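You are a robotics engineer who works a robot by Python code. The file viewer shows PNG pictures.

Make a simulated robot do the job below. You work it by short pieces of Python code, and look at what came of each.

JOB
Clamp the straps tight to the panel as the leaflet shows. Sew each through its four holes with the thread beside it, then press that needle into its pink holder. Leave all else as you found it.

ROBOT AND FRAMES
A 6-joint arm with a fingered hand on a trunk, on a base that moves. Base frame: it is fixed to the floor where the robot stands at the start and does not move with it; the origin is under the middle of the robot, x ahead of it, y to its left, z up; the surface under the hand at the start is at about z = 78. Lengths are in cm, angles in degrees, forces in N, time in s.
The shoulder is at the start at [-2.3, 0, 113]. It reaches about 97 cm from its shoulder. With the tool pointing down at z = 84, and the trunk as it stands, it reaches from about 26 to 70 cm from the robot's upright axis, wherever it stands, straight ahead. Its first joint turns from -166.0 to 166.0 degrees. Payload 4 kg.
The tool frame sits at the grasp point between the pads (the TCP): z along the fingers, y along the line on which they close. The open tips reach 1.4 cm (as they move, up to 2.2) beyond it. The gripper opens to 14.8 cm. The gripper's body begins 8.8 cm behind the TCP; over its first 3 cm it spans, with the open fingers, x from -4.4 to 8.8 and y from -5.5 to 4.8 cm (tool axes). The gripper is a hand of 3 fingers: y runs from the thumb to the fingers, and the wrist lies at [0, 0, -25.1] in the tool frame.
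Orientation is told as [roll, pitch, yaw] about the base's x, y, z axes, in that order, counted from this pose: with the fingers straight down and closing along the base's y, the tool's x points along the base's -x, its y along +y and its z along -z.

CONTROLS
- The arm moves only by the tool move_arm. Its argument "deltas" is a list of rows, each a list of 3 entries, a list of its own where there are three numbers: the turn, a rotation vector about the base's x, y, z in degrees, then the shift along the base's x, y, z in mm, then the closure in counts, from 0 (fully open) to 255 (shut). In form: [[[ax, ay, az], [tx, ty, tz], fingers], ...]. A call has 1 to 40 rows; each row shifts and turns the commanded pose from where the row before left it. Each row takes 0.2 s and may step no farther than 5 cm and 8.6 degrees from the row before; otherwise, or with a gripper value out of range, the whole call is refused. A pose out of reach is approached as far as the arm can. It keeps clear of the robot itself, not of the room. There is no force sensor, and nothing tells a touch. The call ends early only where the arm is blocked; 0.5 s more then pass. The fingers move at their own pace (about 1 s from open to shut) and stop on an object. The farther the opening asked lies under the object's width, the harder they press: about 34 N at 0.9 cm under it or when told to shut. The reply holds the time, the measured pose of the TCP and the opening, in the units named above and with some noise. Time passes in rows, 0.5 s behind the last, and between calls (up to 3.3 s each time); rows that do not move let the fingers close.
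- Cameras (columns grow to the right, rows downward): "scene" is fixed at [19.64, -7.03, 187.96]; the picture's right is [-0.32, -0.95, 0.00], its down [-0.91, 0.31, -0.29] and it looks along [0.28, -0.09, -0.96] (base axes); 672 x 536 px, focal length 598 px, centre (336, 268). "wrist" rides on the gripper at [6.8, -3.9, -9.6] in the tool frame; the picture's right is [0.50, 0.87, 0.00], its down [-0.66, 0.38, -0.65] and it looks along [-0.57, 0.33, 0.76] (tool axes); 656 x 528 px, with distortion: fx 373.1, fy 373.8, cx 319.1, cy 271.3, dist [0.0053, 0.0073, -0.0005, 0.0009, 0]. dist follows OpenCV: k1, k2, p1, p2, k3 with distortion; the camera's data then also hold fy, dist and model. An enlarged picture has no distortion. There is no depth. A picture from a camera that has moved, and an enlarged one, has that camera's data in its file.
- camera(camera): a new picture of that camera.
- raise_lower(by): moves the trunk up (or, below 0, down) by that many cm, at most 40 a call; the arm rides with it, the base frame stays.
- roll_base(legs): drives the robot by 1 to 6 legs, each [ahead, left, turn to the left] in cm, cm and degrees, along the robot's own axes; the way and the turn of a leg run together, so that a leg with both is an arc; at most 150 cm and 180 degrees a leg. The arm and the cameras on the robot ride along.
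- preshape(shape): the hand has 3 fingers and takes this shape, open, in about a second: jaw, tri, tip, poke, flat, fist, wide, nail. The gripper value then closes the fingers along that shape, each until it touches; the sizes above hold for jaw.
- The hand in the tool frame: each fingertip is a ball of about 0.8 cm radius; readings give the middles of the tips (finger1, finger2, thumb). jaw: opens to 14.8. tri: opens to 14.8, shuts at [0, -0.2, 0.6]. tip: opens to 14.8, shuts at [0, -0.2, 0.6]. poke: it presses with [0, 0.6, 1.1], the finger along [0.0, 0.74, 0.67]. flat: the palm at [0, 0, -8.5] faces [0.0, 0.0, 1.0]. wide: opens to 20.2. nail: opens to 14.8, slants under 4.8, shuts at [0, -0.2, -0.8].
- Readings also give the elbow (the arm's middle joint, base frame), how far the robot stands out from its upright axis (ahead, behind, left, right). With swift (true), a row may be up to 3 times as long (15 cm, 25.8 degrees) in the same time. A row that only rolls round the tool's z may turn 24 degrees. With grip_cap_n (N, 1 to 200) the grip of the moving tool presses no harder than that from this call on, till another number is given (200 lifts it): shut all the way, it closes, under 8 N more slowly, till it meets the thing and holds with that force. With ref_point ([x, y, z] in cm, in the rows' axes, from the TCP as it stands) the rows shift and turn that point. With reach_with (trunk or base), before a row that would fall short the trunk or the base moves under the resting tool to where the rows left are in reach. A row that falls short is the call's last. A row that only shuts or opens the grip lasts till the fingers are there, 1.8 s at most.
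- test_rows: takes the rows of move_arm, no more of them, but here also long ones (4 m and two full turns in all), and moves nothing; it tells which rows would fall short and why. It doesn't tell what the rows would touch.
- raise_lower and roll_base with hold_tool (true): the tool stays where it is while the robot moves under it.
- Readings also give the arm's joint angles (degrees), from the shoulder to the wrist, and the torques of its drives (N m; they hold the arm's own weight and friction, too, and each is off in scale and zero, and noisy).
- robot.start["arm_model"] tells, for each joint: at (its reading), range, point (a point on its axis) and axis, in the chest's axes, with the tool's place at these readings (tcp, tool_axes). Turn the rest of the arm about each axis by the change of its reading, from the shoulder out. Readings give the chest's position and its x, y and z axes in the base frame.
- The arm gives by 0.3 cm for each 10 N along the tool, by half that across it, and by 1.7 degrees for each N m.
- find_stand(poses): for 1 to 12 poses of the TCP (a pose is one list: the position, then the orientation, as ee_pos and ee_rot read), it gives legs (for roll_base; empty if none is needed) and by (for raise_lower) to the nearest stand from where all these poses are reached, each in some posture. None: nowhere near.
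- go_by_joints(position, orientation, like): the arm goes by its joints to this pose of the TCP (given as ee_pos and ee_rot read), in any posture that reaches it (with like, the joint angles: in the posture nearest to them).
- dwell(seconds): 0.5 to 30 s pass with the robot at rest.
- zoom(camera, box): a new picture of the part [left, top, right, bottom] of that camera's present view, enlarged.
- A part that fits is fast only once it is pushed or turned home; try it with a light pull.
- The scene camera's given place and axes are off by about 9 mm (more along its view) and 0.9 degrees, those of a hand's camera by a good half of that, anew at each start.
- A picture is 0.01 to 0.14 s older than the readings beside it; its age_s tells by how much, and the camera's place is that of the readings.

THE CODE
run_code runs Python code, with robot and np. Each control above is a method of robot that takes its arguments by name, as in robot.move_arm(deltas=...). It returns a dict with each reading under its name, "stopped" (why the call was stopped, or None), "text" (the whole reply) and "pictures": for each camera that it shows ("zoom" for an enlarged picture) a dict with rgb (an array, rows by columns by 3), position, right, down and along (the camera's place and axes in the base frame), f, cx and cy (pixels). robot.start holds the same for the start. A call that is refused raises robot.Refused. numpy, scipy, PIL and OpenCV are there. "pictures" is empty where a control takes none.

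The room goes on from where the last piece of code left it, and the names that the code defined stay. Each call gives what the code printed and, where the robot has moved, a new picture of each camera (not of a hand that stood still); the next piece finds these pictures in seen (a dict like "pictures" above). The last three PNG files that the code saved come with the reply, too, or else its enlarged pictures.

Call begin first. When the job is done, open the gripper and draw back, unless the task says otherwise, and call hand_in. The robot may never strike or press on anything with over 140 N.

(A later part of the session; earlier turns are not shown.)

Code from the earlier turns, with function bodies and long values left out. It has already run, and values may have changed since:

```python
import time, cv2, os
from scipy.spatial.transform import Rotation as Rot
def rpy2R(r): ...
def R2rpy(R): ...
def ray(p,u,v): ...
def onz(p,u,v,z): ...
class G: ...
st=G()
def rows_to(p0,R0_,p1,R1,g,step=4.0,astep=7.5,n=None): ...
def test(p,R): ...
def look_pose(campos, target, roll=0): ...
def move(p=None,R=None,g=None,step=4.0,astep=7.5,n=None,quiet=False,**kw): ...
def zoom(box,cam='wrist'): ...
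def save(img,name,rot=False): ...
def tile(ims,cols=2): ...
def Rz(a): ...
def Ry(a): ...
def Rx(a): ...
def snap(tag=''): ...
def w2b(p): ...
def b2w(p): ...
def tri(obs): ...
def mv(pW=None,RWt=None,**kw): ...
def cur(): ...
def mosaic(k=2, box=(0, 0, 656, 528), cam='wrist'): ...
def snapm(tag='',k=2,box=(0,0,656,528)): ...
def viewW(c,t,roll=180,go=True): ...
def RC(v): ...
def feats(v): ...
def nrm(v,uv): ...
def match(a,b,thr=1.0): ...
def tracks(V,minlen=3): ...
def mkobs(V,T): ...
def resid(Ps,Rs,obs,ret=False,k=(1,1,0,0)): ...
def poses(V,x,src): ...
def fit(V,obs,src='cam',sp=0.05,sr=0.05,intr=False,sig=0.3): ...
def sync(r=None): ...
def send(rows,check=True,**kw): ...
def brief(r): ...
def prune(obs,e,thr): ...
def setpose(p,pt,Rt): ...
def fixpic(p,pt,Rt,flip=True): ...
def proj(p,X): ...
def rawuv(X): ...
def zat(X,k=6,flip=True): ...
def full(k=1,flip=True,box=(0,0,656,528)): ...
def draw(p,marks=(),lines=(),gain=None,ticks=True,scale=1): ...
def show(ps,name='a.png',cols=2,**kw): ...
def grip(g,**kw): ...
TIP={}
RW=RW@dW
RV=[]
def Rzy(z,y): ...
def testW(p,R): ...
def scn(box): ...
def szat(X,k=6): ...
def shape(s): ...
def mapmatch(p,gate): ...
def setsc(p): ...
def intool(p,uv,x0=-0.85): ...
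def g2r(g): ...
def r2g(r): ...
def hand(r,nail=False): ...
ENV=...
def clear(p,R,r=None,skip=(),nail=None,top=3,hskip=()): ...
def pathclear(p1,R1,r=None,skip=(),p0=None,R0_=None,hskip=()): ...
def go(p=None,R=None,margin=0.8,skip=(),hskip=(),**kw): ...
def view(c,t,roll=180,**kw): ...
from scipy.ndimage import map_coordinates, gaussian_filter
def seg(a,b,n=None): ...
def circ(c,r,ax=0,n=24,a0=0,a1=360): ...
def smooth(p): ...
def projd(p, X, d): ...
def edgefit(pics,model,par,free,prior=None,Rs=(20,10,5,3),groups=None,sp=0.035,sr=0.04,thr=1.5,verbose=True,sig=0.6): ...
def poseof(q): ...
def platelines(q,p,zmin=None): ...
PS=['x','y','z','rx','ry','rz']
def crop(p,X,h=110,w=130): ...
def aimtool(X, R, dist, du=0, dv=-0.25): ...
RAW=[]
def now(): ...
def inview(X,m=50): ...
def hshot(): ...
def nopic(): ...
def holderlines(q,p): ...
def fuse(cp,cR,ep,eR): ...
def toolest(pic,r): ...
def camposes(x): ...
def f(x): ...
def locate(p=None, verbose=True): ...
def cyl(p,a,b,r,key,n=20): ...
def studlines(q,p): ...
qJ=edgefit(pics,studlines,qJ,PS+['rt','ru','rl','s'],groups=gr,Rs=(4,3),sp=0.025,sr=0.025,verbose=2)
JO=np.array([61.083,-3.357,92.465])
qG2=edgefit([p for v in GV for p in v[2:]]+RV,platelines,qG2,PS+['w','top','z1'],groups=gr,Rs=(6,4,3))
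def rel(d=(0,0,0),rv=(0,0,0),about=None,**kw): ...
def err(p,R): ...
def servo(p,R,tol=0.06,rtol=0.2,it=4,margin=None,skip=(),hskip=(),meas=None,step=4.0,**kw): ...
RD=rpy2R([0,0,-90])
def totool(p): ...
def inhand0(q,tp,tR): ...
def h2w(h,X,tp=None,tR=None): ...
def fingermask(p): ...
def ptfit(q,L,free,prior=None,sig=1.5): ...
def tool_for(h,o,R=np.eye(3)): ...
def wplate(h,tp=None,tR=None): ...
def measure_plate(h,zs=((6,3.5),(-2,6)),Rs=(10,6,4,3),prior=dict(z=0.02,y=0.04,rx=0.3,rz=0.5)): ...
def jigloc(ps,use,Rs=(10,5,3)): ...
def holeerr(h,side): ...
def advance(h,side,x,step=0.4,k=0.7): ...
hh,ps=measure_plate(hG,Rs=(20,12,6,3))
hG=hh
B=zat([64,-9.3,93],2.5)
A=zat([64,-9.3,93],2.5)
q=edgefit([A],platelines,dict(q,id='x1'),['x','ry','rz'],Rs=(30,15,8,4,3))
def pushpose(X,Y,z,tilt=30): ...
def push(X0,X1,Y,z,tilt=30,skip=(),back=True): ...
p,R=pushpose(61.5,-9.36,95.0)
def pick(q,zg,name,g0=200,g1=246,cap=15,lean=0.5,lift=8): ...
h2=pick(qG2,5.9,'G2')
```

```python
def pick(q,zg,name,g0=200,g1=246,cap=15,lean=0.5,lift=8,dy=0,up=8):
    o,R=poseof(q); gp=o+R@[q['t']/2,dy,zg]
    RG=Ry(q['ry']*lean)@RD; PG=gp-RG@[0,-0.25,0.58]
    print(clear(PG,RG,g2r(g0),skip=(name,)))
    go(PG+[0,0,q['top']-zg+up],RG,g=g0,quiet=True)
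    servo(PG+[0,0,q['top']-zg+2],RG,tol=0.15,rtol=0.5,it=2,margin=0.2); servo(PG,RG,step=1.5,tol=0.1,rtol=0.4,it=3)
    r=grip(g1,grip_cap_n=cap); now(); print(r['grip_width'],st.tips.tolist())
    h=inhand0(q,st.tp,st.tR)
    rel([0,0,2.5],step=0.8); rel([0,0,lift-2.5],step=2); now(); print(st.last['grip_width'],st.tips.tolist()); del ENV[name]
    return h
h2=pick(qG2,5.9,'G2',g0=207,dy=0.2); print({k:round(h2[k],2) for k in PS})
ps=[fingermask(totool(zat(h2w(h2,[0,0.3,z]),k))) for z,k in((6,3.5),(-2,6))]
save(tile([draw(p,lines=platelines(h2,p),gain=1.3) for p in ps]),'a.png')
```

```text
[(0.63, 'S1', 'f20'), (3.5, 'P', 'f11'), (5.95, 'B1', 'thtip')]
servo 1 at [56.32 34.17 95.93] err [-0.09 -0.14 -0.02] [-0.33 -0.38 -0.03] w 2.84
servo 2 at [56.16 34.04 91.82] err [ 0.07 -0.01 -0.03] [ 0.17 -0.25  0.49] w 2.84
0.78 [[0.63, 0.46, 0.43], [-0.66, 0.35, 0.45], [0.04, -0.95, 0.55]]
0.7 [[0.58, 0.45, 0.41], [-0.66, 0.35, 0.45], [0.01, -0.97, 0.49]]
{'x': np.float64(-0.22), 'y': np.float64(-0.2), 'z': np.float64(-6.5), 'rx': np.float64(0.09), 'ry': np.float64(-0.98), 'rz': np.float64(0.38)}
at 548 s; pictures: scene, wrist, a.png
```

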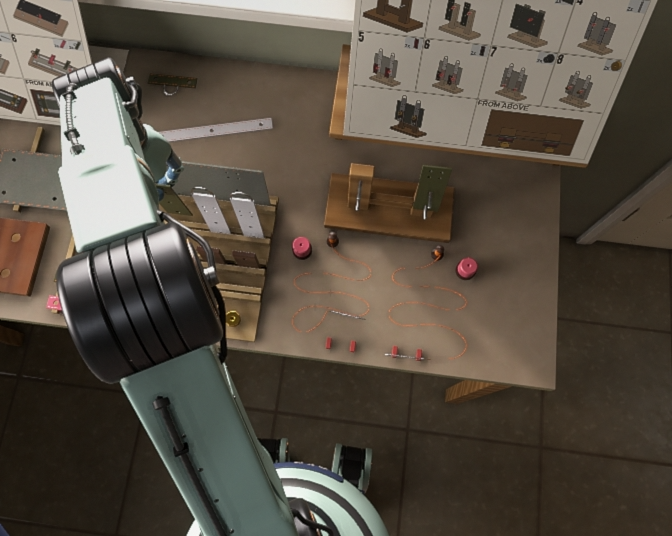

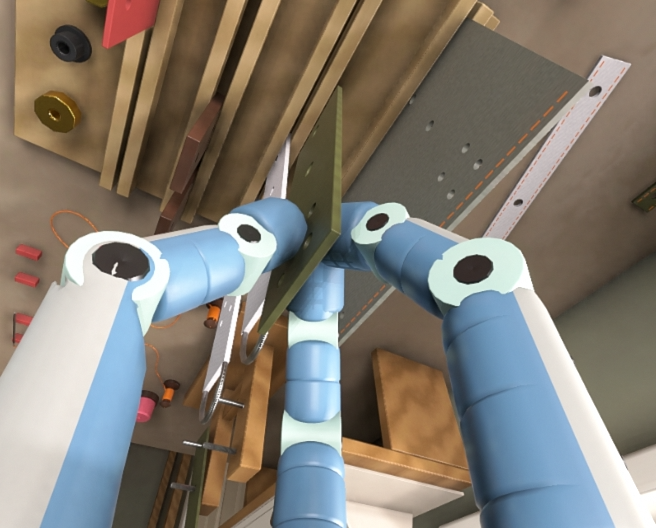

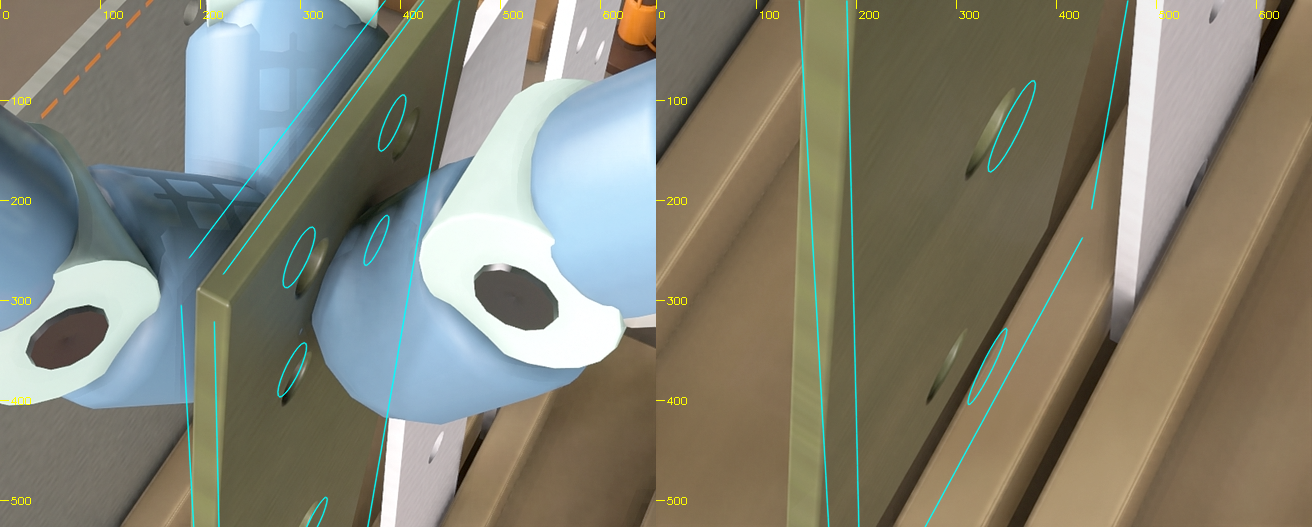

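```python
import itertools
def gradmaps(p,s):
    k='g%s'%s
    if k not in p:
        sm=smooth(p); gx=[cv2.Sobel(c,cv2.CV_32F,1,0,ksize=3)/8 for c in sm]; gy=[cv2.Sobel(c,cv2.CV_32F,0,1,ksize=3)/8 for c in sm]
        xx=sum(a*a for a in gx); yy=sum(a*a for a in gy); xy=sum(a*b for a,b in zip(gx,gy)); m=np.sqrt(xx+yy)+1e-6; w=np.clip((m-1.0)/3,0,1)/m**2
        if 'mask' in p: w=w*p['mask']
        p[k]=[gaussian_filter(a*w,s) for a in(xx,yy,xy)]
    return p[k]
def score(pics,model,q,s):
    t=0
    for p in pics:
        uv=[proj(p,L) for L in model(q,p)]; tg=np.concatenate([np.gradient(u,axis=0) for u in uv]); uv=np.concatenate(uv); tg/=np.linalg.norm(tg,axis=1)[:,None]+1e-9
        h,w=p['rgb'].shape[:2]; ok=(uv[:,0]>0)&(uv[:,0]<w-1)&(uv[:,1]>0)&(uv[:,1]<h-1); i,j=uv[ok,1].round().astype(int),uv[ok,0].round().astype(int); nx,ny=-tg[ok,1],tg[ok,0]
        xx,yy,xy=[a[i,j] for a in gradmaps(p,s)]; t+=((nx*nx-ny*ny)*(xx-yy)+4*nx*ny*xy).sum()
    return t
def coarse(pics,model,q,ranges,s=3,fn=None):
    best=(-1e9,q); ks=list(ranges)
    for v in itertools.product(*[ranges[k] for k in ks]):
        h=dict(q)
        if fn: h=fn(h,dict(zip(ks,v)))
        else:
            for k,d in zip(ks,v): h[k]=q[k]+d
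        sc=score(pics,model,h,s)
        if sc>best[0]: best=(sc,h)
    return best[1]
def hinge(zg):
    def fn(h,d):
        h['ry']+=d.get('ry',0); h['x']+=d.get('x',0)-np.radians(d.get('ry',0))*zg; h['rz']+=d.get('rz',0)
        h['rx']+=d.get('rx',0); h['y']+=d.get('y',0)+np.radians(d.get('rx',0))*zg; h['z']+=d.get('z',0); return h
    return fn
def fitplate(h,ps,zg,wide=True,prior=dict(z=0.03,y=0.06,rx=0.5,rz=0.7)):
    h0=dict(h)
    if wide: h=coarse(ps,platelines,h,dict(x=np.arange(-0.36,0.37,0.04),ry=np.arange(-5,3.1,0.3)),3,hinge(zg))
    h=coarse(ps,platelines,h,dict(x=[-0.04,-0.02,0,0.02,0.04],ry=[-0.3,0,0.3],rx=[-1.2,-0.6,0,0.6,1.2],y=[-0.12,-0.06,0,0.06,0.12],rz=[-1,0,1]),2,hinge(zg))
    return edgefit(ps,platelines,h,PS,prior=prior,Rs=(6,4,3))
t0=time.time(); h2=fitplate(h2,ps,5.9); print(time.time()-t0)
p0,R0_=cur(); go([p0[0],p0[1],114.5]); go([54,8,114.5])
p,R=tool_for(h2,TIP['LU']+[-1.9,0,0]); go(p+[-2,0,6],R); servo(p,R,margin=1,tol=0.1,rtol=0.4)
h2,ps=measure_plate(h2)
B=zat(TIP['LU']+[0.6,0,-2.5],5); st.tp,st.tR=jigloc([B],('LU','LL')); setpose(B,st.tp,st.tR); print(holeerr(h2,'L'))
save(tile([draw(ps[1],lines=platelines(h2,ps[1]),gain=1.3),draw(B,lines=studlines(qJ,B),gain=1.3)]),'a.png')
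```

```text
x=-0.106(0.005) y=-0.056(0.009) z=-6.463(0.020) rx=0.798(0.048) ry=-3.332(0.017) rz=-0.250(0.049) | n [136, 129] med [0.9, 0.3]
5.076310396194458
t 552.7 W [ 56.22  33.78 114.1 ] [  0.5  -0.1 -90.5] w 0.55 J [-29, 23, 75, -4, 76, 32]
t 554.8 W [ 53.97   7.7  113.86] [  0.6   0.2 -90.4] w 0.61 J [0, 7, 97, 0, 68, 2]
t 556.3 W [ 57.62   2.51 104.47] [ -3.5  -0.7 -90. ] w 0.61 J [6, 20, 94, 0, 62, -4]
servo 3 at [59.73  2.81 99.03] err [-0.07 -0.02 -0.12] [-0.09 -0.14  0.3 ] w 0.61
x=-0.132(0.004) y=-0.055(0.007) z=-6.473(0.015) rx=0.504(0.042) ry=-3.426(0.014) rz=-0.099(0.042) | n [143, 131] med [0.4, 0.2]
jigloc [ 0.051  0.001 -0.004] [-0.011 -0.005  0.005]
(array([-1.821,  0.032,  0.107]), array([-1.825,  0.014,  0.107]))
at 563 s; pictures: scene, wrist, a.png
```

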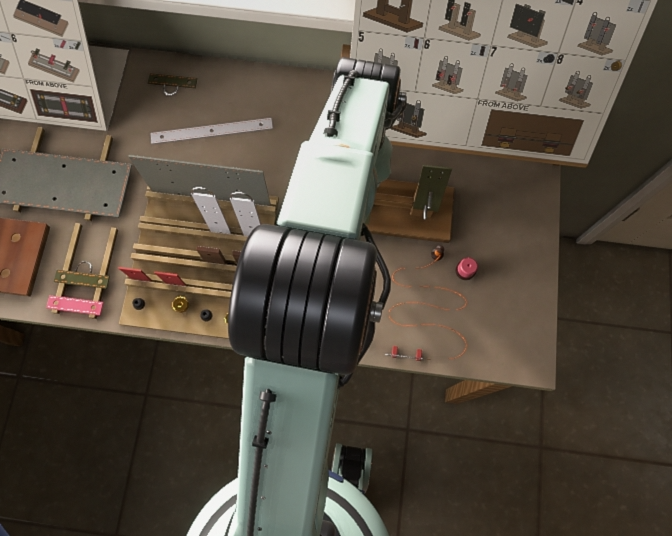

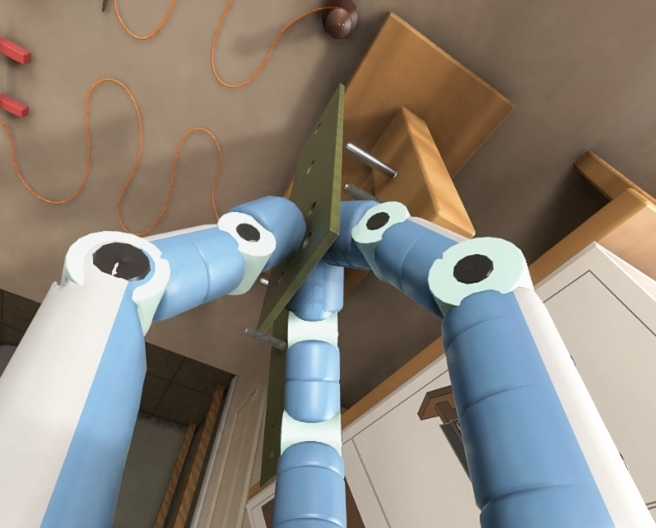

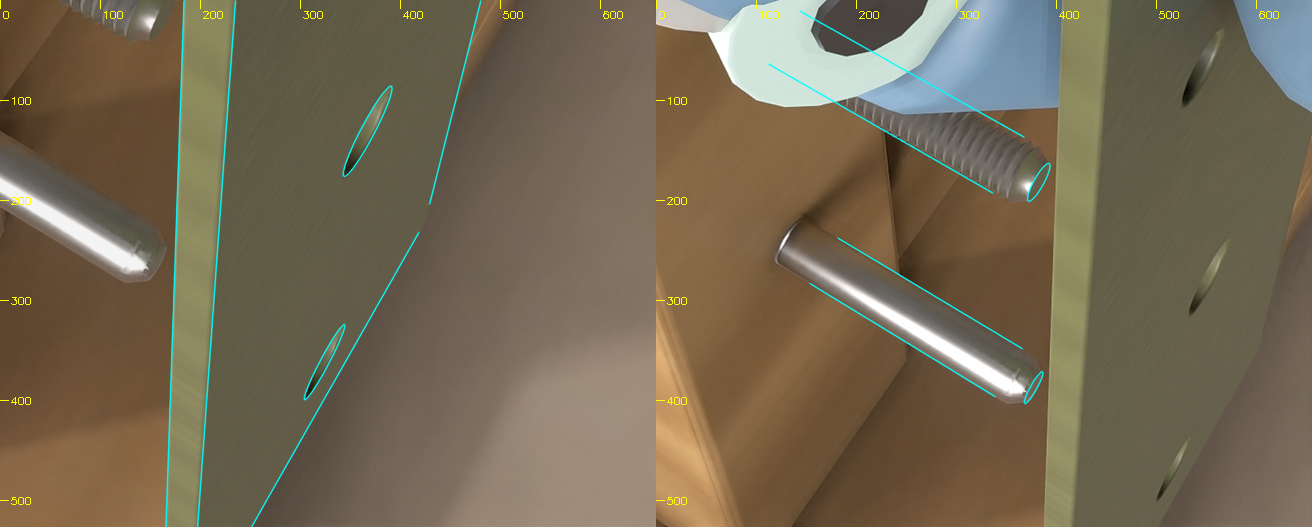

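```python
advance(h2,'L',-0.8); advance(h2,'L',-0.45,k=0.5)
advance(h2,'L',0.5,step=0.2,k=0.4); B=zat(TIP['LU']+[0,0,-2.5],6); qb=wplate(h2)
save(draw(B,lines=platelines(qb,B),gain=1.3),'a.png')
```

```text
holes [-0.71  0.17  0.03] [-0.67  0.16  0.03] tips [[0.52, 0.51], [0.43, 0.48], [-1.12, 0.58]]
holes [-0.54 -0.04  0.09] [-0.5  -0.05  0.09] tips [[0.52, 0.51], [0.43, 0.48], [-1.12, 0.58]]
holes [ 0.43  0.03 -0.03] [ 0.46  0.01 -0.03] tips [[0.55, 0.55], [0.43, 0.48], [-1.12, 0.58]]
at 572 s; pictures: scene, wrist, a.png
```

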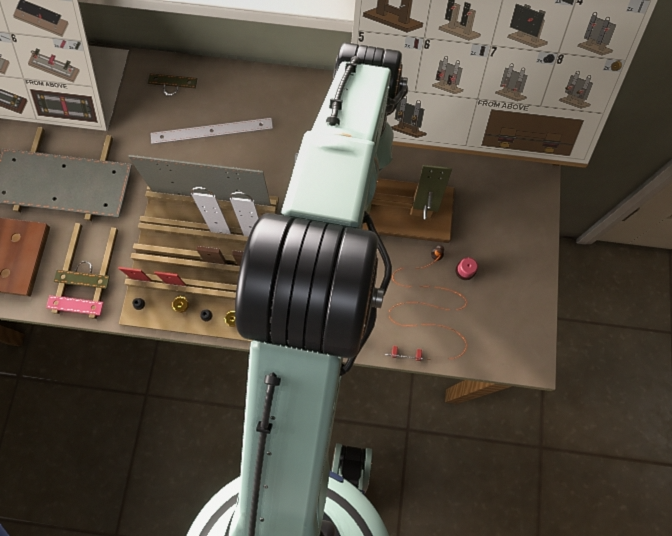

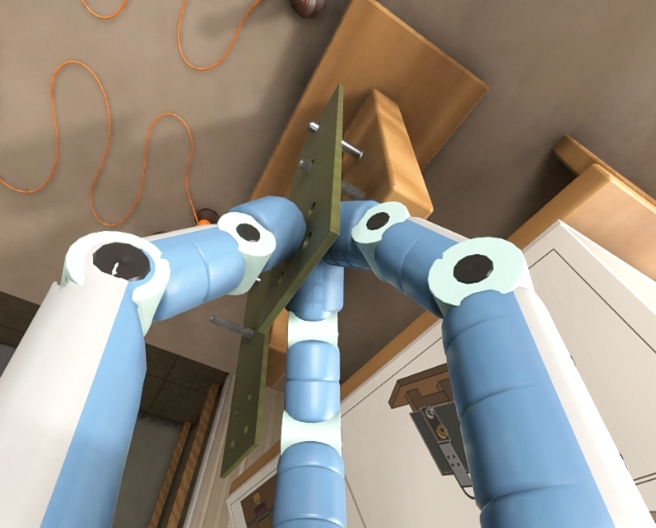

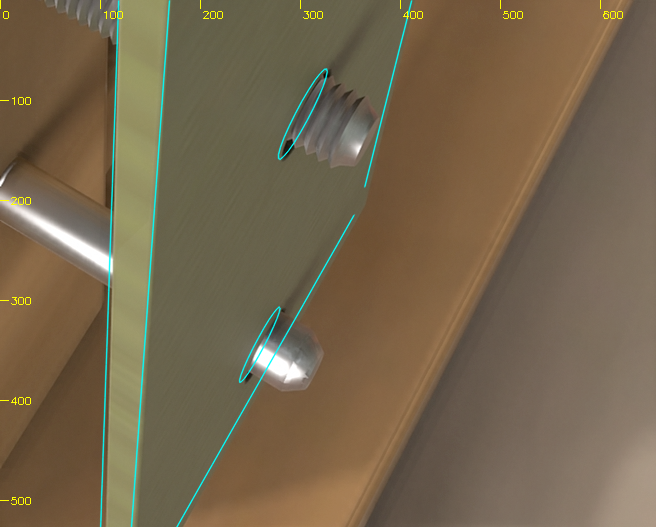

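```python
for x in(1.8,2.8,3.12): advance(h2,'L',x,step=0.3,k=0.3)
grip(215); rel([0,0,6],step=1.5); rel([-3,0,4])
ENV['GL']=([63.8,0.35,85.9],[64.45,4.95,100.6]); ENV['GR']=([63.8,-11.65,85.9],[64.45,-7.05,100.6])
for r_ in RAW[-26:]:
    tp,tR=fuse(r_['cp'],r_['cR'],r_['ep'],r_['eR']); c=b2w(r_['cmd'][0]); print(c.round(2),(tp-c).round(2),Rot.from_matrix(tR@(RW.T@r_['cmd'][1]).T).as_rotvec(degrees=True).round(2))
go([50,10,112],g=0); go([48,30,110],rpy2R([0,0,-50]))
PV=[]
for c,t in [([46,48,111],[63,31,89]),([43,36,111],[63,33,89]),([45,12,114],[60,27,90])]:
    view(c,t,margin=1.2); PV.append([zat([63,y,z],3.5) for y in(36.6,24.6) for z in(89,)]+[zat([56.4,y,91],2.5) for y in(27.5,21.15)])
show([PV[1][0],PV[1][2],PV[2][1],PV[2][3]],'a.png',gain=1.2)
```

```text
holes [1.85 0.06 0.02] [1.88 0.05 0.02] tips [[0.55, 0.55], [0.58, 0.52], [-1.12, 0.58]]
holes [2.78 0.06 0.03] [2.82 0.05 0.03] tips [[0.55, 0.55], [0.58, 0.52], [-1.12, 0.58]]
holes [3.02 0.01 0.09] [ 3.06 -0.01  0.09] tips [[0.55, 0.55], [0.58, 0.52], [-1.12, 0.58]]
[ 55.8    0.91 103.65] [ 0.16 -0.12 -0.46] [-0.07  0.26 -0.25]
[ 57.95  -9.36 103.24] [ 0.12 -0.12 -0.33] [-0.11  0.33 -0.36]
[60.63 -9.24 95.56] [-0.04  0.14 -0.45] [-0.09  0.33 -0.22]
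[60.79 -9.5  95.69] [ 0.2   0.13 -0.34] [-0.06  0.32 -0.03]
[62.69 -9.5  95.69] [ 0.06  0.05 -0.38] [-0.06  0.43 -0.07]
[ 52.  33. 106.] [ 0.07 -0.15 -0.59] [-0.18  0.18 -0.64]
[ 56.23  34.03 101.92] [ 0.21 -0.13 -0.59] [-0.16  0.24 -0.46]
[56.03 34.16 96.5 ] [-0.03 -0.27 -0.56] [-0.32 -0.03 -0.32]
[56.26 34.3  96.48] [ 0.06 -0.13 -0.54] [ 0.01  0.35 -0.28]
[56.26 34.3  96.48] [ 0.06 -0.13 -0.54] [ 0.01  0.35 -0.28]
[56.18 34.16 92.33] [ 0.05  0.06 -0.5 ] [-0.04  0.1  -0.18]
[56.18 33.97 92.28] [ 0.11 -0.02 -0.49] [-0.1  -0.07 -0.09]
[56.14 34.03 92.28] [ 0.03  0.01 -0.46] [-0.26  0.22 -0.6 ]
[56.14 34.03 92.28] [ 0.03  0.01 -0.47] [-0.26  0.23 -0.6 ]
[ 56.14  34.03 100.28] [-0.02  0.04 -0.42] [-0.2   0.24 -0.62]
[ 57.66   2.79 104.91] [ 0.01 -0.23 -0.32] [ 0.04  0.18 -0.3 ]
[59.66  3.02 99.23] [-0.16 -0.21 -0.58] [ 0.08  0.4  -0.58]
[59.83  3.   99.49] [-0.15 -0.06 -0.55] [-0.24  0.01 -0.31]
[59.81  2.85 99.46] [-0.1  -0.16 -0.56] [-0.13  0.26 -0.06]
[59.77  2.93 99.46] [-0.04 -0.13 -0.44] [-0.04  0.4  -0.35]
[60.8   2.92 99.39] [ 0.05  0.02 -0.44] [ 0.03 -0.08 -0.3 ]
[61.04  2.83 99.37] [-0.02 -0.11 -0.36] [ 0.03 -0.04 -0.35]
[62.06  2.85 99.34] [-0.08 -0.04 -0.45] [-0.06 -0.05 -0.25]
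[63.41  2.85 99.35] [-0.01 -0.02 -0.41] [ 0.03 -0.06 -0.32]
[64.35  2.83 99.34] [-0.01 -0.   -0.39] [ 0.   -0.09 -0.39]
[64.67  2.81 99.33] [-0.08 -0.03 -0.32] [-0.02 -0.03 -0.32]
t 586.2 W [ 49.68   9.73 111.56] [ -3.2  -0.8 -90. ] w 14.8 J [-3, 5, 105, -1, 66, 6]
t 588.2 W [ 47.88  29.73 109.5 ] [ -0.2   0.  -50.1] w 14.79 J [-30, 11, 101, -4, 62, -6]
t 589.7 W [ 52.36  41.68 102.17] [  3.3  -6.1 -75.6] w 14.79 J [-41, 31, 83, -13, 61, 34]
t 592.5 W [ 50.96  34.76 101.02] [  0.8  -1.6 -38.8] w 14.79 J [-33, 23, 98, -6, 52, -13]
t 595.8 W [ 50.6   17.3  104.08] [ 0.3 -0.8 14.7] w 14.79 J [-13, 10, 111, -2, 51, -89]
at 597 s; pictures: scene, wrist, a.png
```

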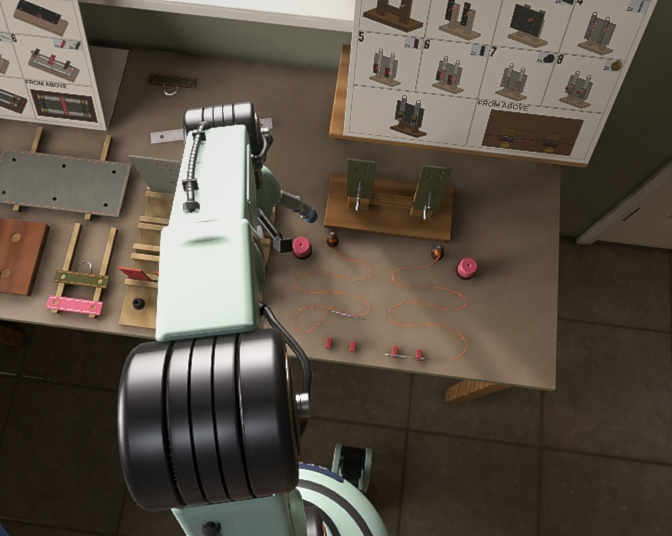

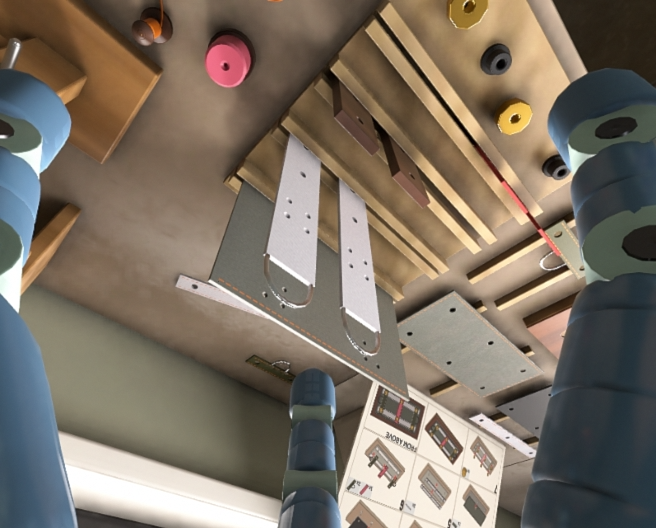

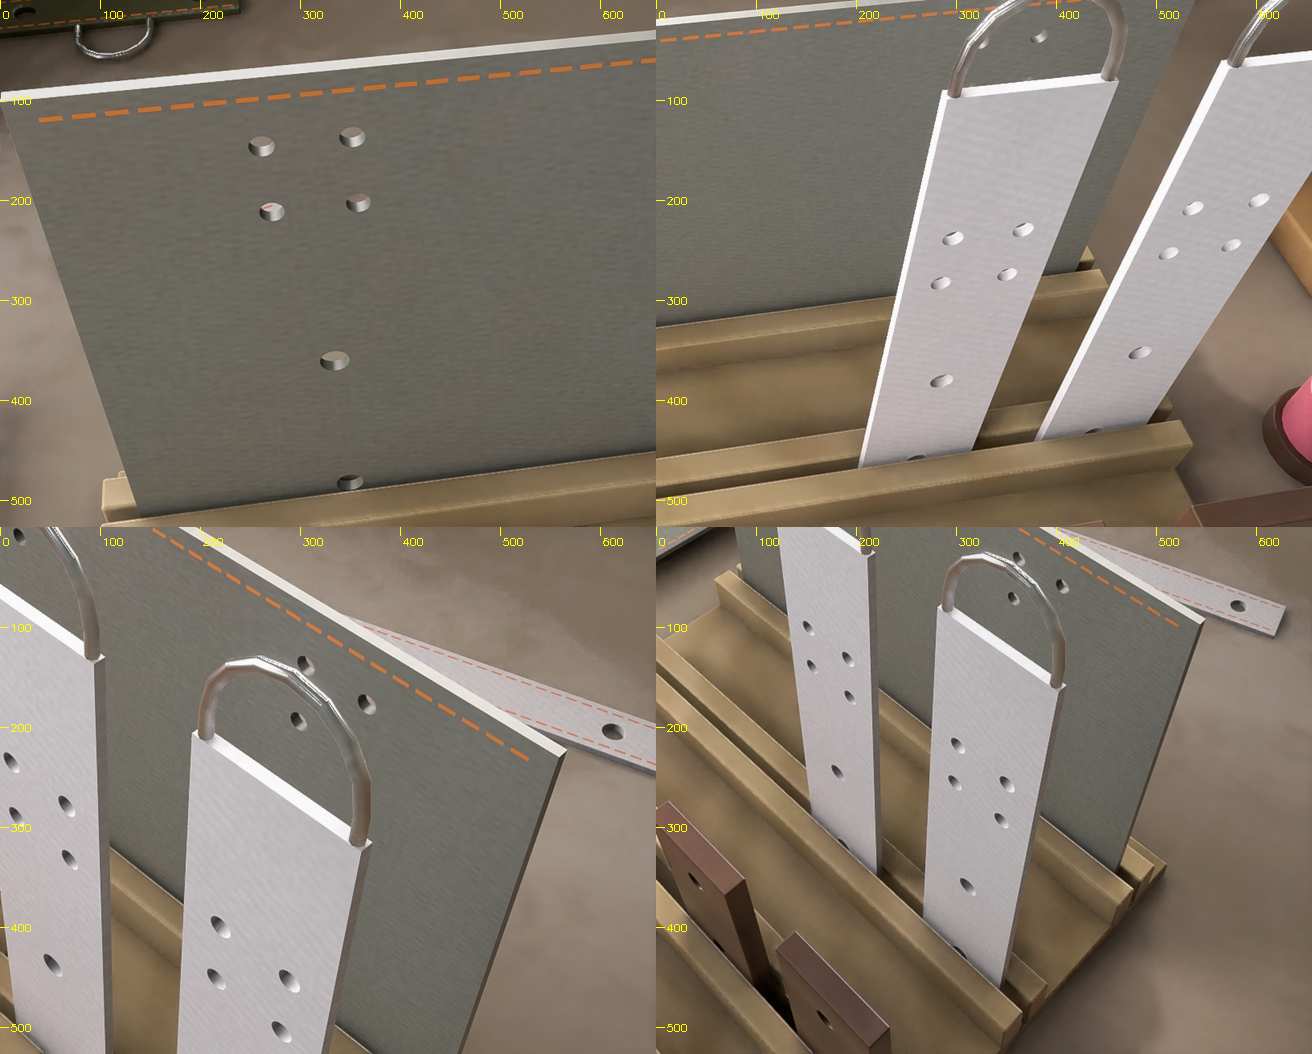

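```python
def servo(p,R,tol=0.06,rtol=0.3,it=4,margin=None,skip=(),hskip=(),meas=None,step=4.0,quiet=False,**kw):
    meas=meas or now; meas()
    for i in range(it+1):
        d,rv=err(p,R)
        if (np.linalg.norm(d)<tol and np.linalg.norm(rv)<rtol) or i==it: break
        if margin is not None:
            c=pathclear(p,R,skip=skip,p0=st.tp,R0_=st.tR,hskip=hskip)
            if c[0]<margin: raise RuntimeError('clearance %s'%(c,))
        k=1.0 if np.linalg.norm(d)>0.3 else 0.6
        rel(d*k,rv*(1.0 if np.linalg.norm(rv)>0.8 else 0.5),step=step,**kw); meas()
    if not quiet: print('servo',i,'at',st.tp.round(2),'err',d.round(2),rv.round(2),'w',st.last['grip_width'])
qP=dict(id='P',x=62.65,y=30.6,z=85.85,rx=0,ry=1.4,rz=0,w=23.0,top=8.5,bot=-7.1,t=0.3,rs=0.35,rw=0.255,z1=6.8,dz=1.8,dy=1.8,cols=(-6,6),zlo=-5)
pics=[p for v in PV for p in v[:2]]+RV; gr=[0,0,1,1,2,2,3,4,5]
qP=coarse(pics[:6],platelines,qP,dict(x=np.arange(-.3,.31,.1),z=np.arange(-.3,.31,.1),y=[-.1,0,.1]),3)
qP=edgefit(pics,platelines,qP,PS+['w','top','rs','rw'],groups=gr,Rs=(8,5,3))
qS={}
for i,y in enumerate((27.47,21.14)):
    q=dict(id='S%d'%i,x=56.3,y=y,z=85.3,rx=0,ry=1.4,rz=0,w=3.7,top=11.5,bot=-6.5,t=0.3,rs=0.37,rw=0.28,z1=6.8,dz=1.8,dy=1.8,zlo=-4)
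    pics=[v[2+i] for v in PV]+RV
    q=coarse(pics[:3],platelines,q,dict(x=np.arange(-.3,.31,.1),z=np.arange(-.2,.21,.1),y=[-.1,0,.1]),2)
    qS[i]=edgefit(pics,platelines,q,PS+['w','top','rs','rw'],groups=[0,1,2,3,4,5],Rs=(6,4,3))
save(tile([draw(PV[0][0],lines=platelines(qP,PV[0][0])),draw(PV[2][3],lines=platelines(qS[1],PV[2][3]))]),'a.png')
```

```text
x=62.806(0.019) y=30.643(0.018) z=85.762(0.019) rx=-0.070(0.026) ry=1.407(0.038) rz=-0.031(0.025) w=22.983(0.008) top=8.501(0.004) rs=0.344(0.005) rw=0.253(0.001) | n [195, 222, 187, 147, 221, 206, 338, 340, 374] med [0.2, 0.2, 0.2, 0.2, 0.2, 0.2, 0.2, 0.2, 0.4]
x=56.301(0.021) y=27.544(0.020) z=85.259(0.029) rx=-0.088(0.038) ry=1.474(0.036) rz=-0.055(0.072) w=3.811(0.006) top=11.507(0.009) rs=0.350(0.007) rw=0.256(0.003) | n [290, 290, 288, 290, 290, 290] med [0.1, 0.2, 0.2, 0.2, 0.3, 0.2]
x=56.303(0.022) y=21.248(0.022) z=85.262(0.029) rx=-0.051(0.038) ry=1.465(0.035) rz=-0.047(0.070) w=3.808(0.006) top=11.506(0.009) rs=0.347(0.007) rw=0.258(0.003) | n [290, 289, 289, 249, 286, 290] med [0.1, 0.2, 0.1, 0.2, 0.2, 0.2]
at 597 s; pictures: a.png
```

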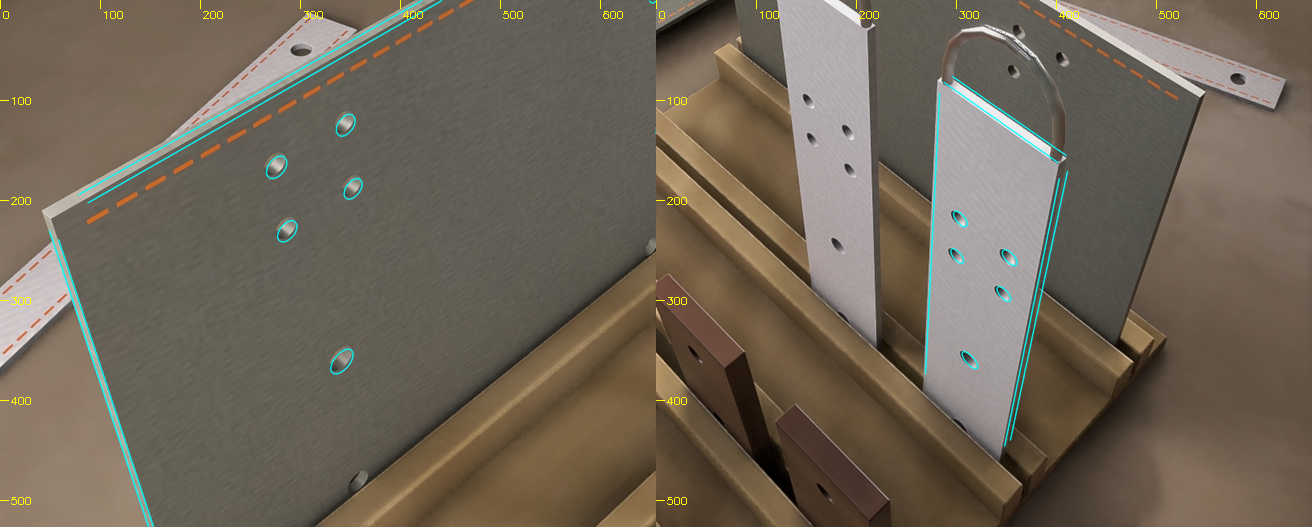

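```python
ENV['S1']=([56.2,25.6,79],[57.0,29.5,99.3]); ENV['S2']=([56.2,19.3,79],[57.0,23.2,99.3])
qP['bot']=-7.0
go([52,25,112],rpy2R([0,0,-40])); go([58,31,110],RD,g=212)
hP=pick(qP,7.0,'P',g0=212,cap=20,dy=0.0,lift=8,up=12)
print({k:round(hP[k],2) for k in PS})
def panelpics(h): return [fingermask(totool(zat(h2w(h,X),k))) for X,k in(([0,6,4],2.5),([0,6,-3],5),([0,-6,-2],5),([0,-7,6],3))]
ps=panelpics(hP)
save(tile([draw(p,lines=platelines(hP,p),gain=1.3) for p in ps]),'a.png')
```

```text
t 602.5 W [ 51.94  25.02 111.55] [ -0.2  -0.2 -40.5] w 14.79 J [-22, 12, 96, -3, 66, -24]
t 604.5 W [ 58.17  30.85 109.62] [ -0.1  -0.1 -90.4] w 4.28 J [-25, 25, 78, -3, 70, 29]
[(1.02, 'S1', 'th1'), (6.06, 'S2', 'palm'), (8.91, 'leaf2', 'wrist')]
servo 2 at [63.58 30.62 96.72] err [-0.19  0.03  0.11] [ 0.07  0.33 -0.15] w 2.51
servo 1 at [63.32 30.67 93.38] err [ 0.07 -0.01 -0.05] [ 0.12  0.28 -0.21] w 2.51
0.76 [[0.68, 0.35, 0.43], [-0.62, 0.36, 0.47], [0.03, -0.95, 0.43]]
0.74 [[0.79, 0.4, 0.39], [-0.7, 0.28, 0.37], [0.03, -1.03, 0.55]]
{'x': np.float64(-0.46), 'y': np.float64(-0.0), 'z': np.float64(-7.6), 'rx': np.float64(0.06), 'ry': np.float64(0.97), 'rz': np.float64(-0.23)}
at 618 s; pictures: scene, wrist, a.png
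```

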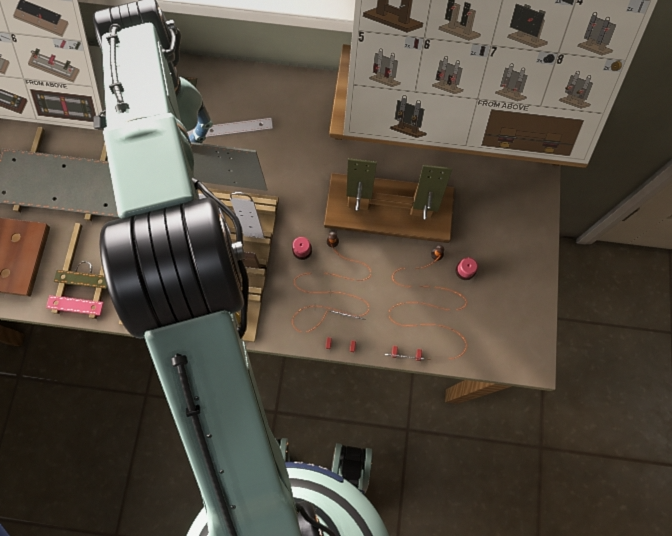

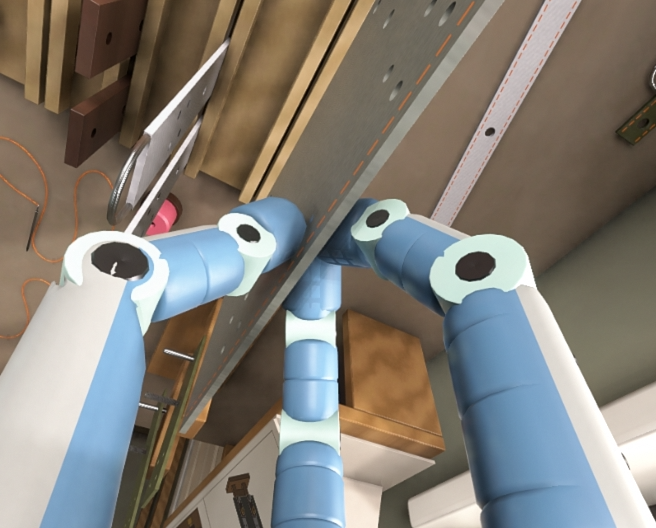

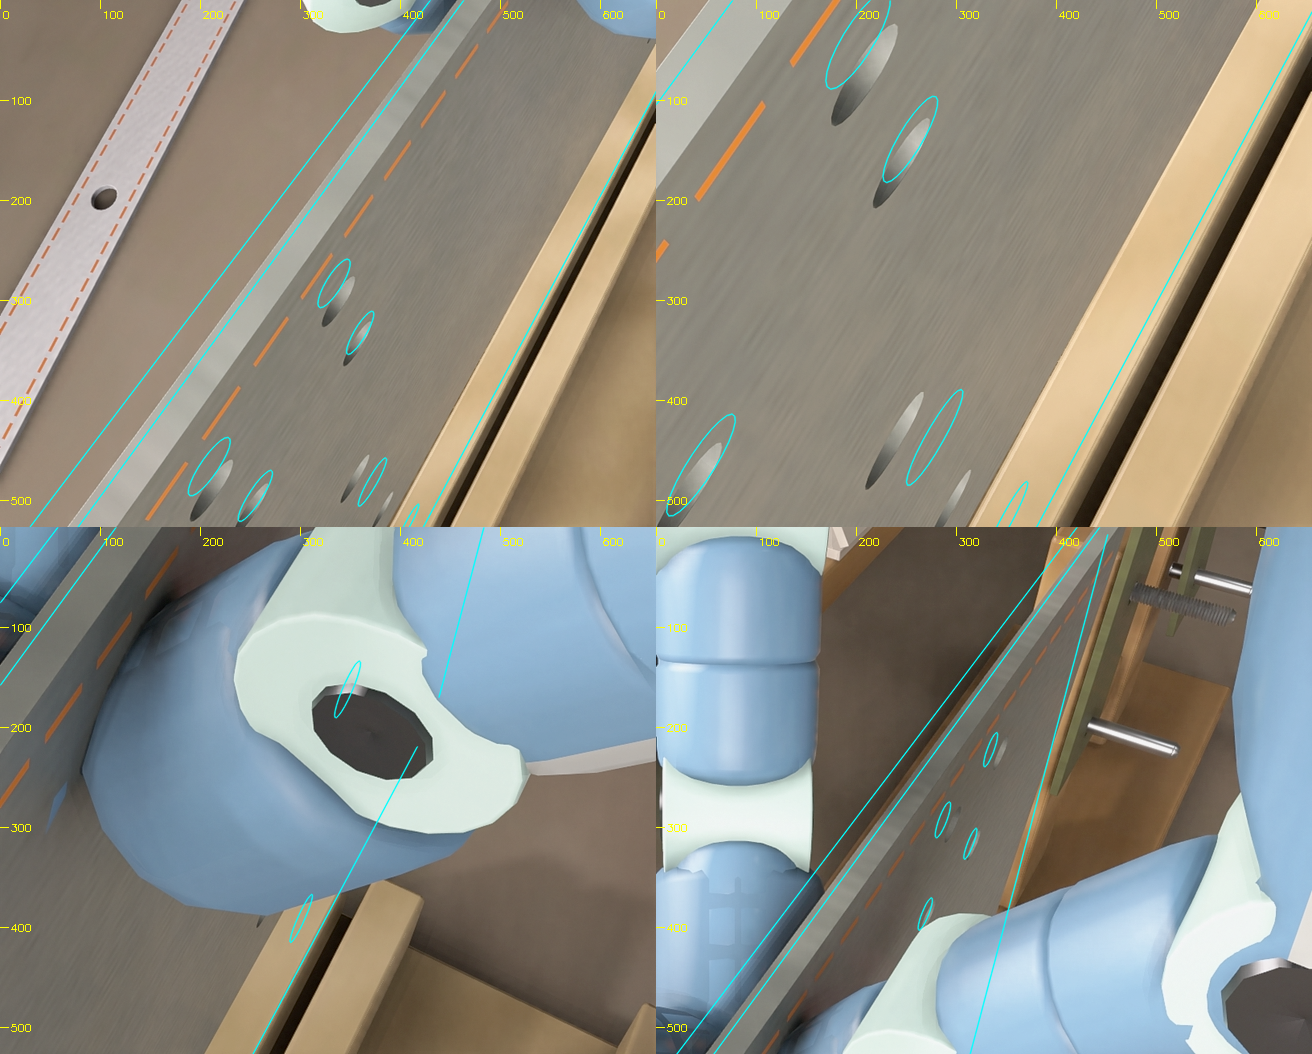

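```python
def panelpics(h): return [fingermask(totool(zat(h2w(h,X),k))) for X,k in(([0,6,4],2.5),([0,6,1],4),([0,-7,6],4))]
p0,R0_=cur(); go([p0[0],p0[1],116.5],step=2); go([54,20,116.5],step=2); go([54,-3.3,116.5],step=2); go([56,-3.3,104],step=2); now()
hP['n']=60; ps=panelpics(hP)
h=coarse(ps,platelines,hP,dict(x=np.arange(-0.36,0.2,0.05),ry=np.arange(-6,1,0.4),rz=[-1,0,1]),4,hinge(7))
h=coarse(ps,platelines,h,dict(x=[-0.04,0,0.04],ry=[-0.3,0,0.3],rx=[-1,-0.5,0,0.5,1],y=[-0.1,0,0.1],rz=[-.5,0,.5],z=[-.1,0,.1]),2,hinge(7))
h=edgefit(ps,platelines,h,PS,prior=dict(z=0.1,y=0.1),Rs=(10,6,4,3))
save(tile([draw(p,lines=platelines(h,p),gain=1.3) for p in ps],3),'a.png')
```

```text
t 623.4 W [ 63.16  30.48 115.88] [ -0.9  -0.1 -90.2] w 0.72 J [-23, 32, 55, -3, 87, 25]
t 625.6 W [ 54.16  19.78 116.11] [ -0.7  -0.1 -90.2] w 0.72 J [-15, 11, 89, -2, 74, 18]
t 628.5 W [ 54.04  -3.42 116.1 ] [ -0.7   0.1 -90.2] w 0.72 J [15, 9, 91, 2, 74, -13]
t 630.7 W [ 56.2   -3.43 103.58] [ -0.8   0.1 -90.3] w 0.72 J [14, 19, 99, 2, 56, -12]
x=-0.163(0.001) y=0.093(0.004) z=-7.535(0.006) rx=-0.192(0.031) ry=-2.901(0.011) rz=-0.787(0.009) | n [159, 150, 139] med [0.2, 0.3, 0.2]
at 632 s; pictures: scene, wrist, a.png
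```

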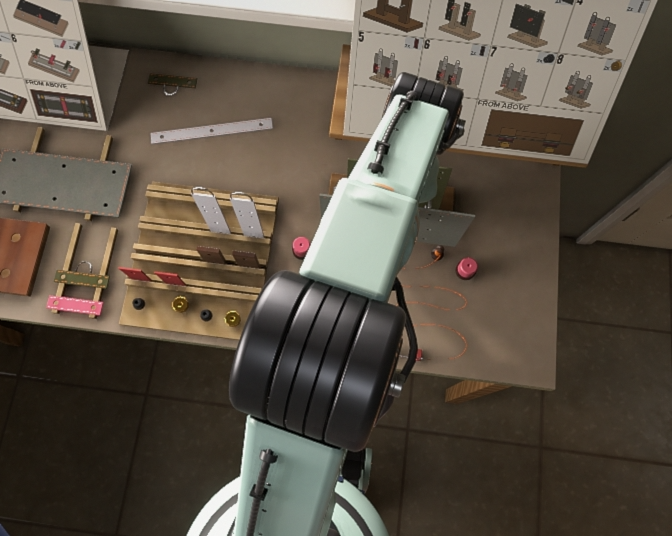

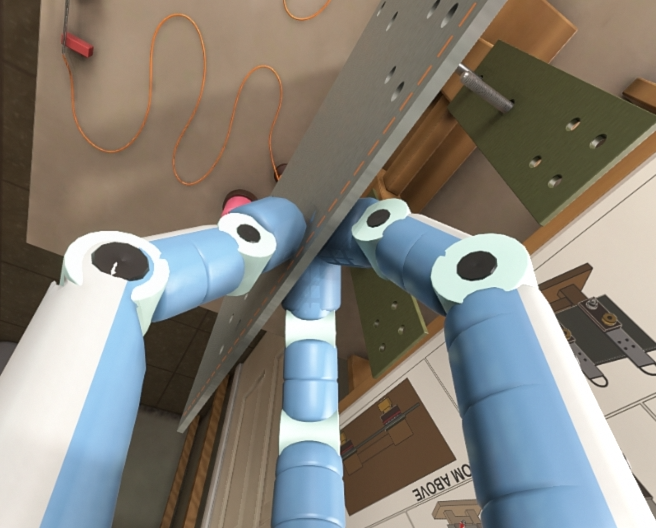

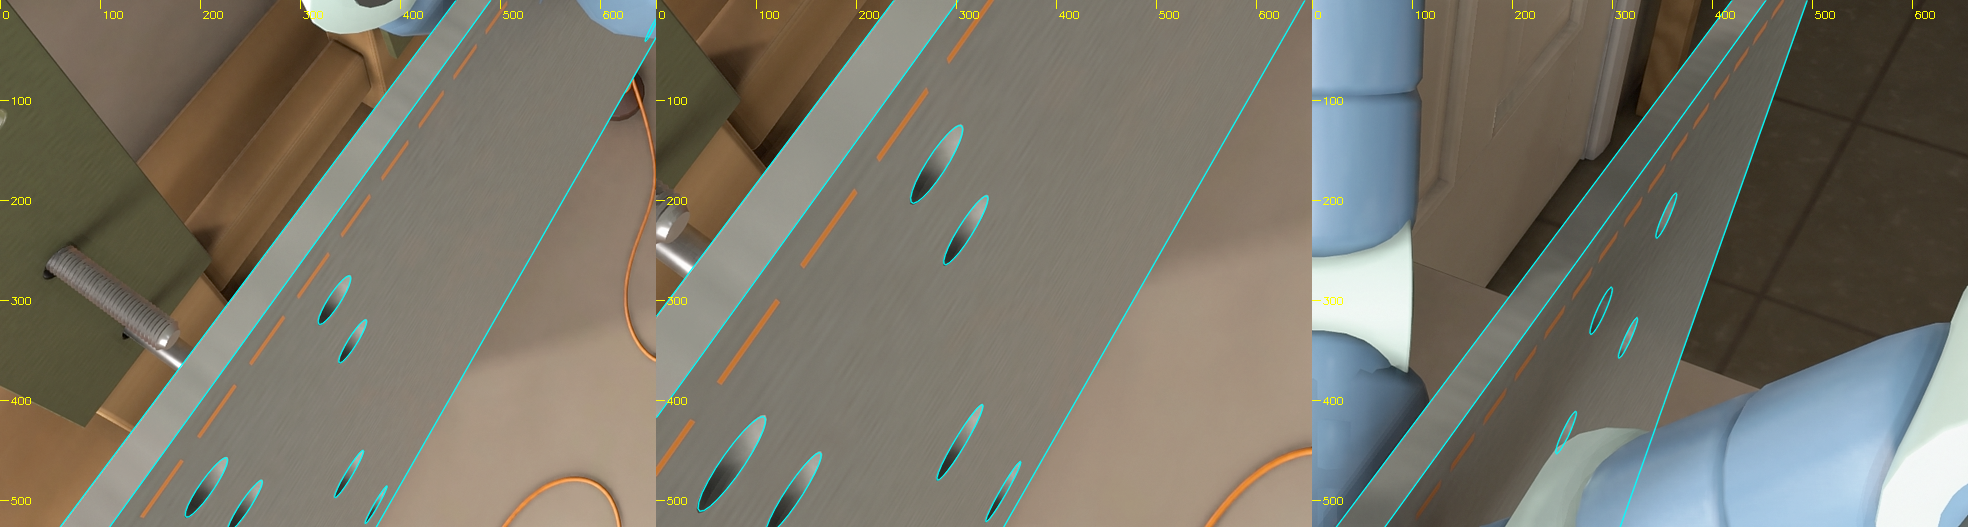

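```python
hP=h
def perr(h): return np.array([h2w(h,[0,y,z])-(JO+[0,y,z]) for y in(6,-6) for z in(0,-5)])
p,R=tool_for(hP,JO+[-1.5,0,0]); servo(p,R,margin=1,tol=0.08,rtol=0.25,step=1.5)
ps=panelpics(hP); hP=edgefit(ps,platelines,hP,PS,Rs=(10,6,4,3))
l=locate()
if l: print(l[0]-st.tp)
def padv(x,step=0.3,k=0.5,rot=0.0):
    e=perr(hP); m=e.mean(0); p,R=tool_for(hP,JO); rv=err(p,R)[1]*rot
    rel([x-m[0],-k*m[1],-k*m[2]],rv,about=h2w(hP,[0,0,-2.5]),step=step); now(); print(perr(hP).round(2).tolist())
padv(-0.8,rot=0.5); padv(-0.5,rot=0.3)
for i in range(3):
    if np.abs(perr(hP)[:,1:]).max()>0.09: padv(-0.5,rot=0.4)
nopic()
```

```text
servo 4 at [60.03 -3.48 99.99] err [ 0.1   0.01 -0.01] [ 0.04 -0.32 -0.02] w 0.72
x=-0.133(0.001) y=0.091(0.003) z=-7.533(0.006) rx=-0.201(0.030) ry=-3.149(0.012) rz=-0.829(0.009) | n [159, 147, 140] med [0.2, 0.3, 0.2]
few 7
[[-0.96, 0.01, -0.03], [-0.96, 0.01, -0.03], [-0.96, 0.01, -0.02], [-0.96, 0.01, -0.02]]
[[-0.39, 0.01, -0.05], [-0.37, 0.01, -0.05], [-0.31, 0.01, -0.03], [-0.29, 0.01, -0.03]]
at 650 s; pictures: scene, wrist, z.png
```

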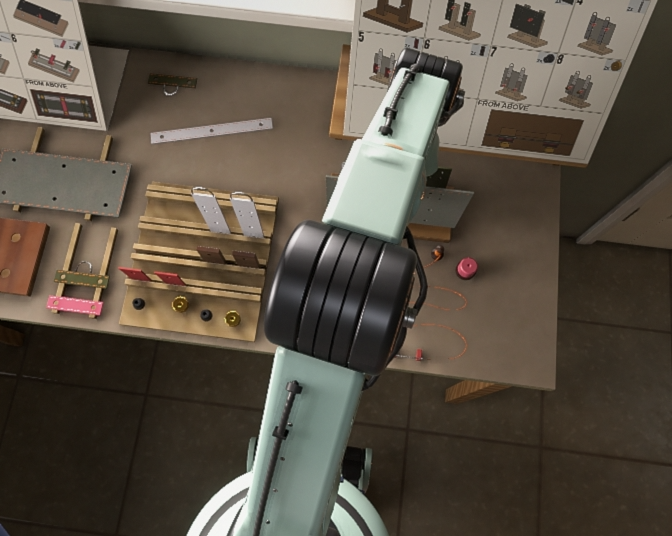

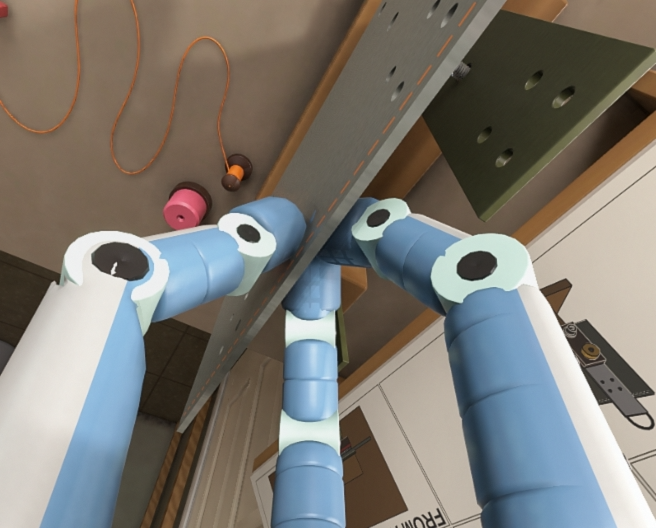

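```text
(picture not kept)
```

```python
padv(0.55,step=0.15,k=0.5); print(st.tips.tolist())
A=zat(TIP['LU']+[0,-1,0],4); C=szat(TIP['RU'],6); q=wplate(hP)
save(tile([draw(A,lines=platelines(q,A),gain=1.3),draw(C,gain=1.3)]),'a.png')
```

```text
[[0.52, -0.22, -0.03], [0.55, -0.22, -0.03], [0.58, -0.22, -0.02], [0.61, -0.22, -0.02]]
[[0.83, 0.5, 0.42], [-0.64, 0.32, 0.47], [0.03, -1.03, 0.55]]
at 656 s; pictures: scene, wrist, a.png
```

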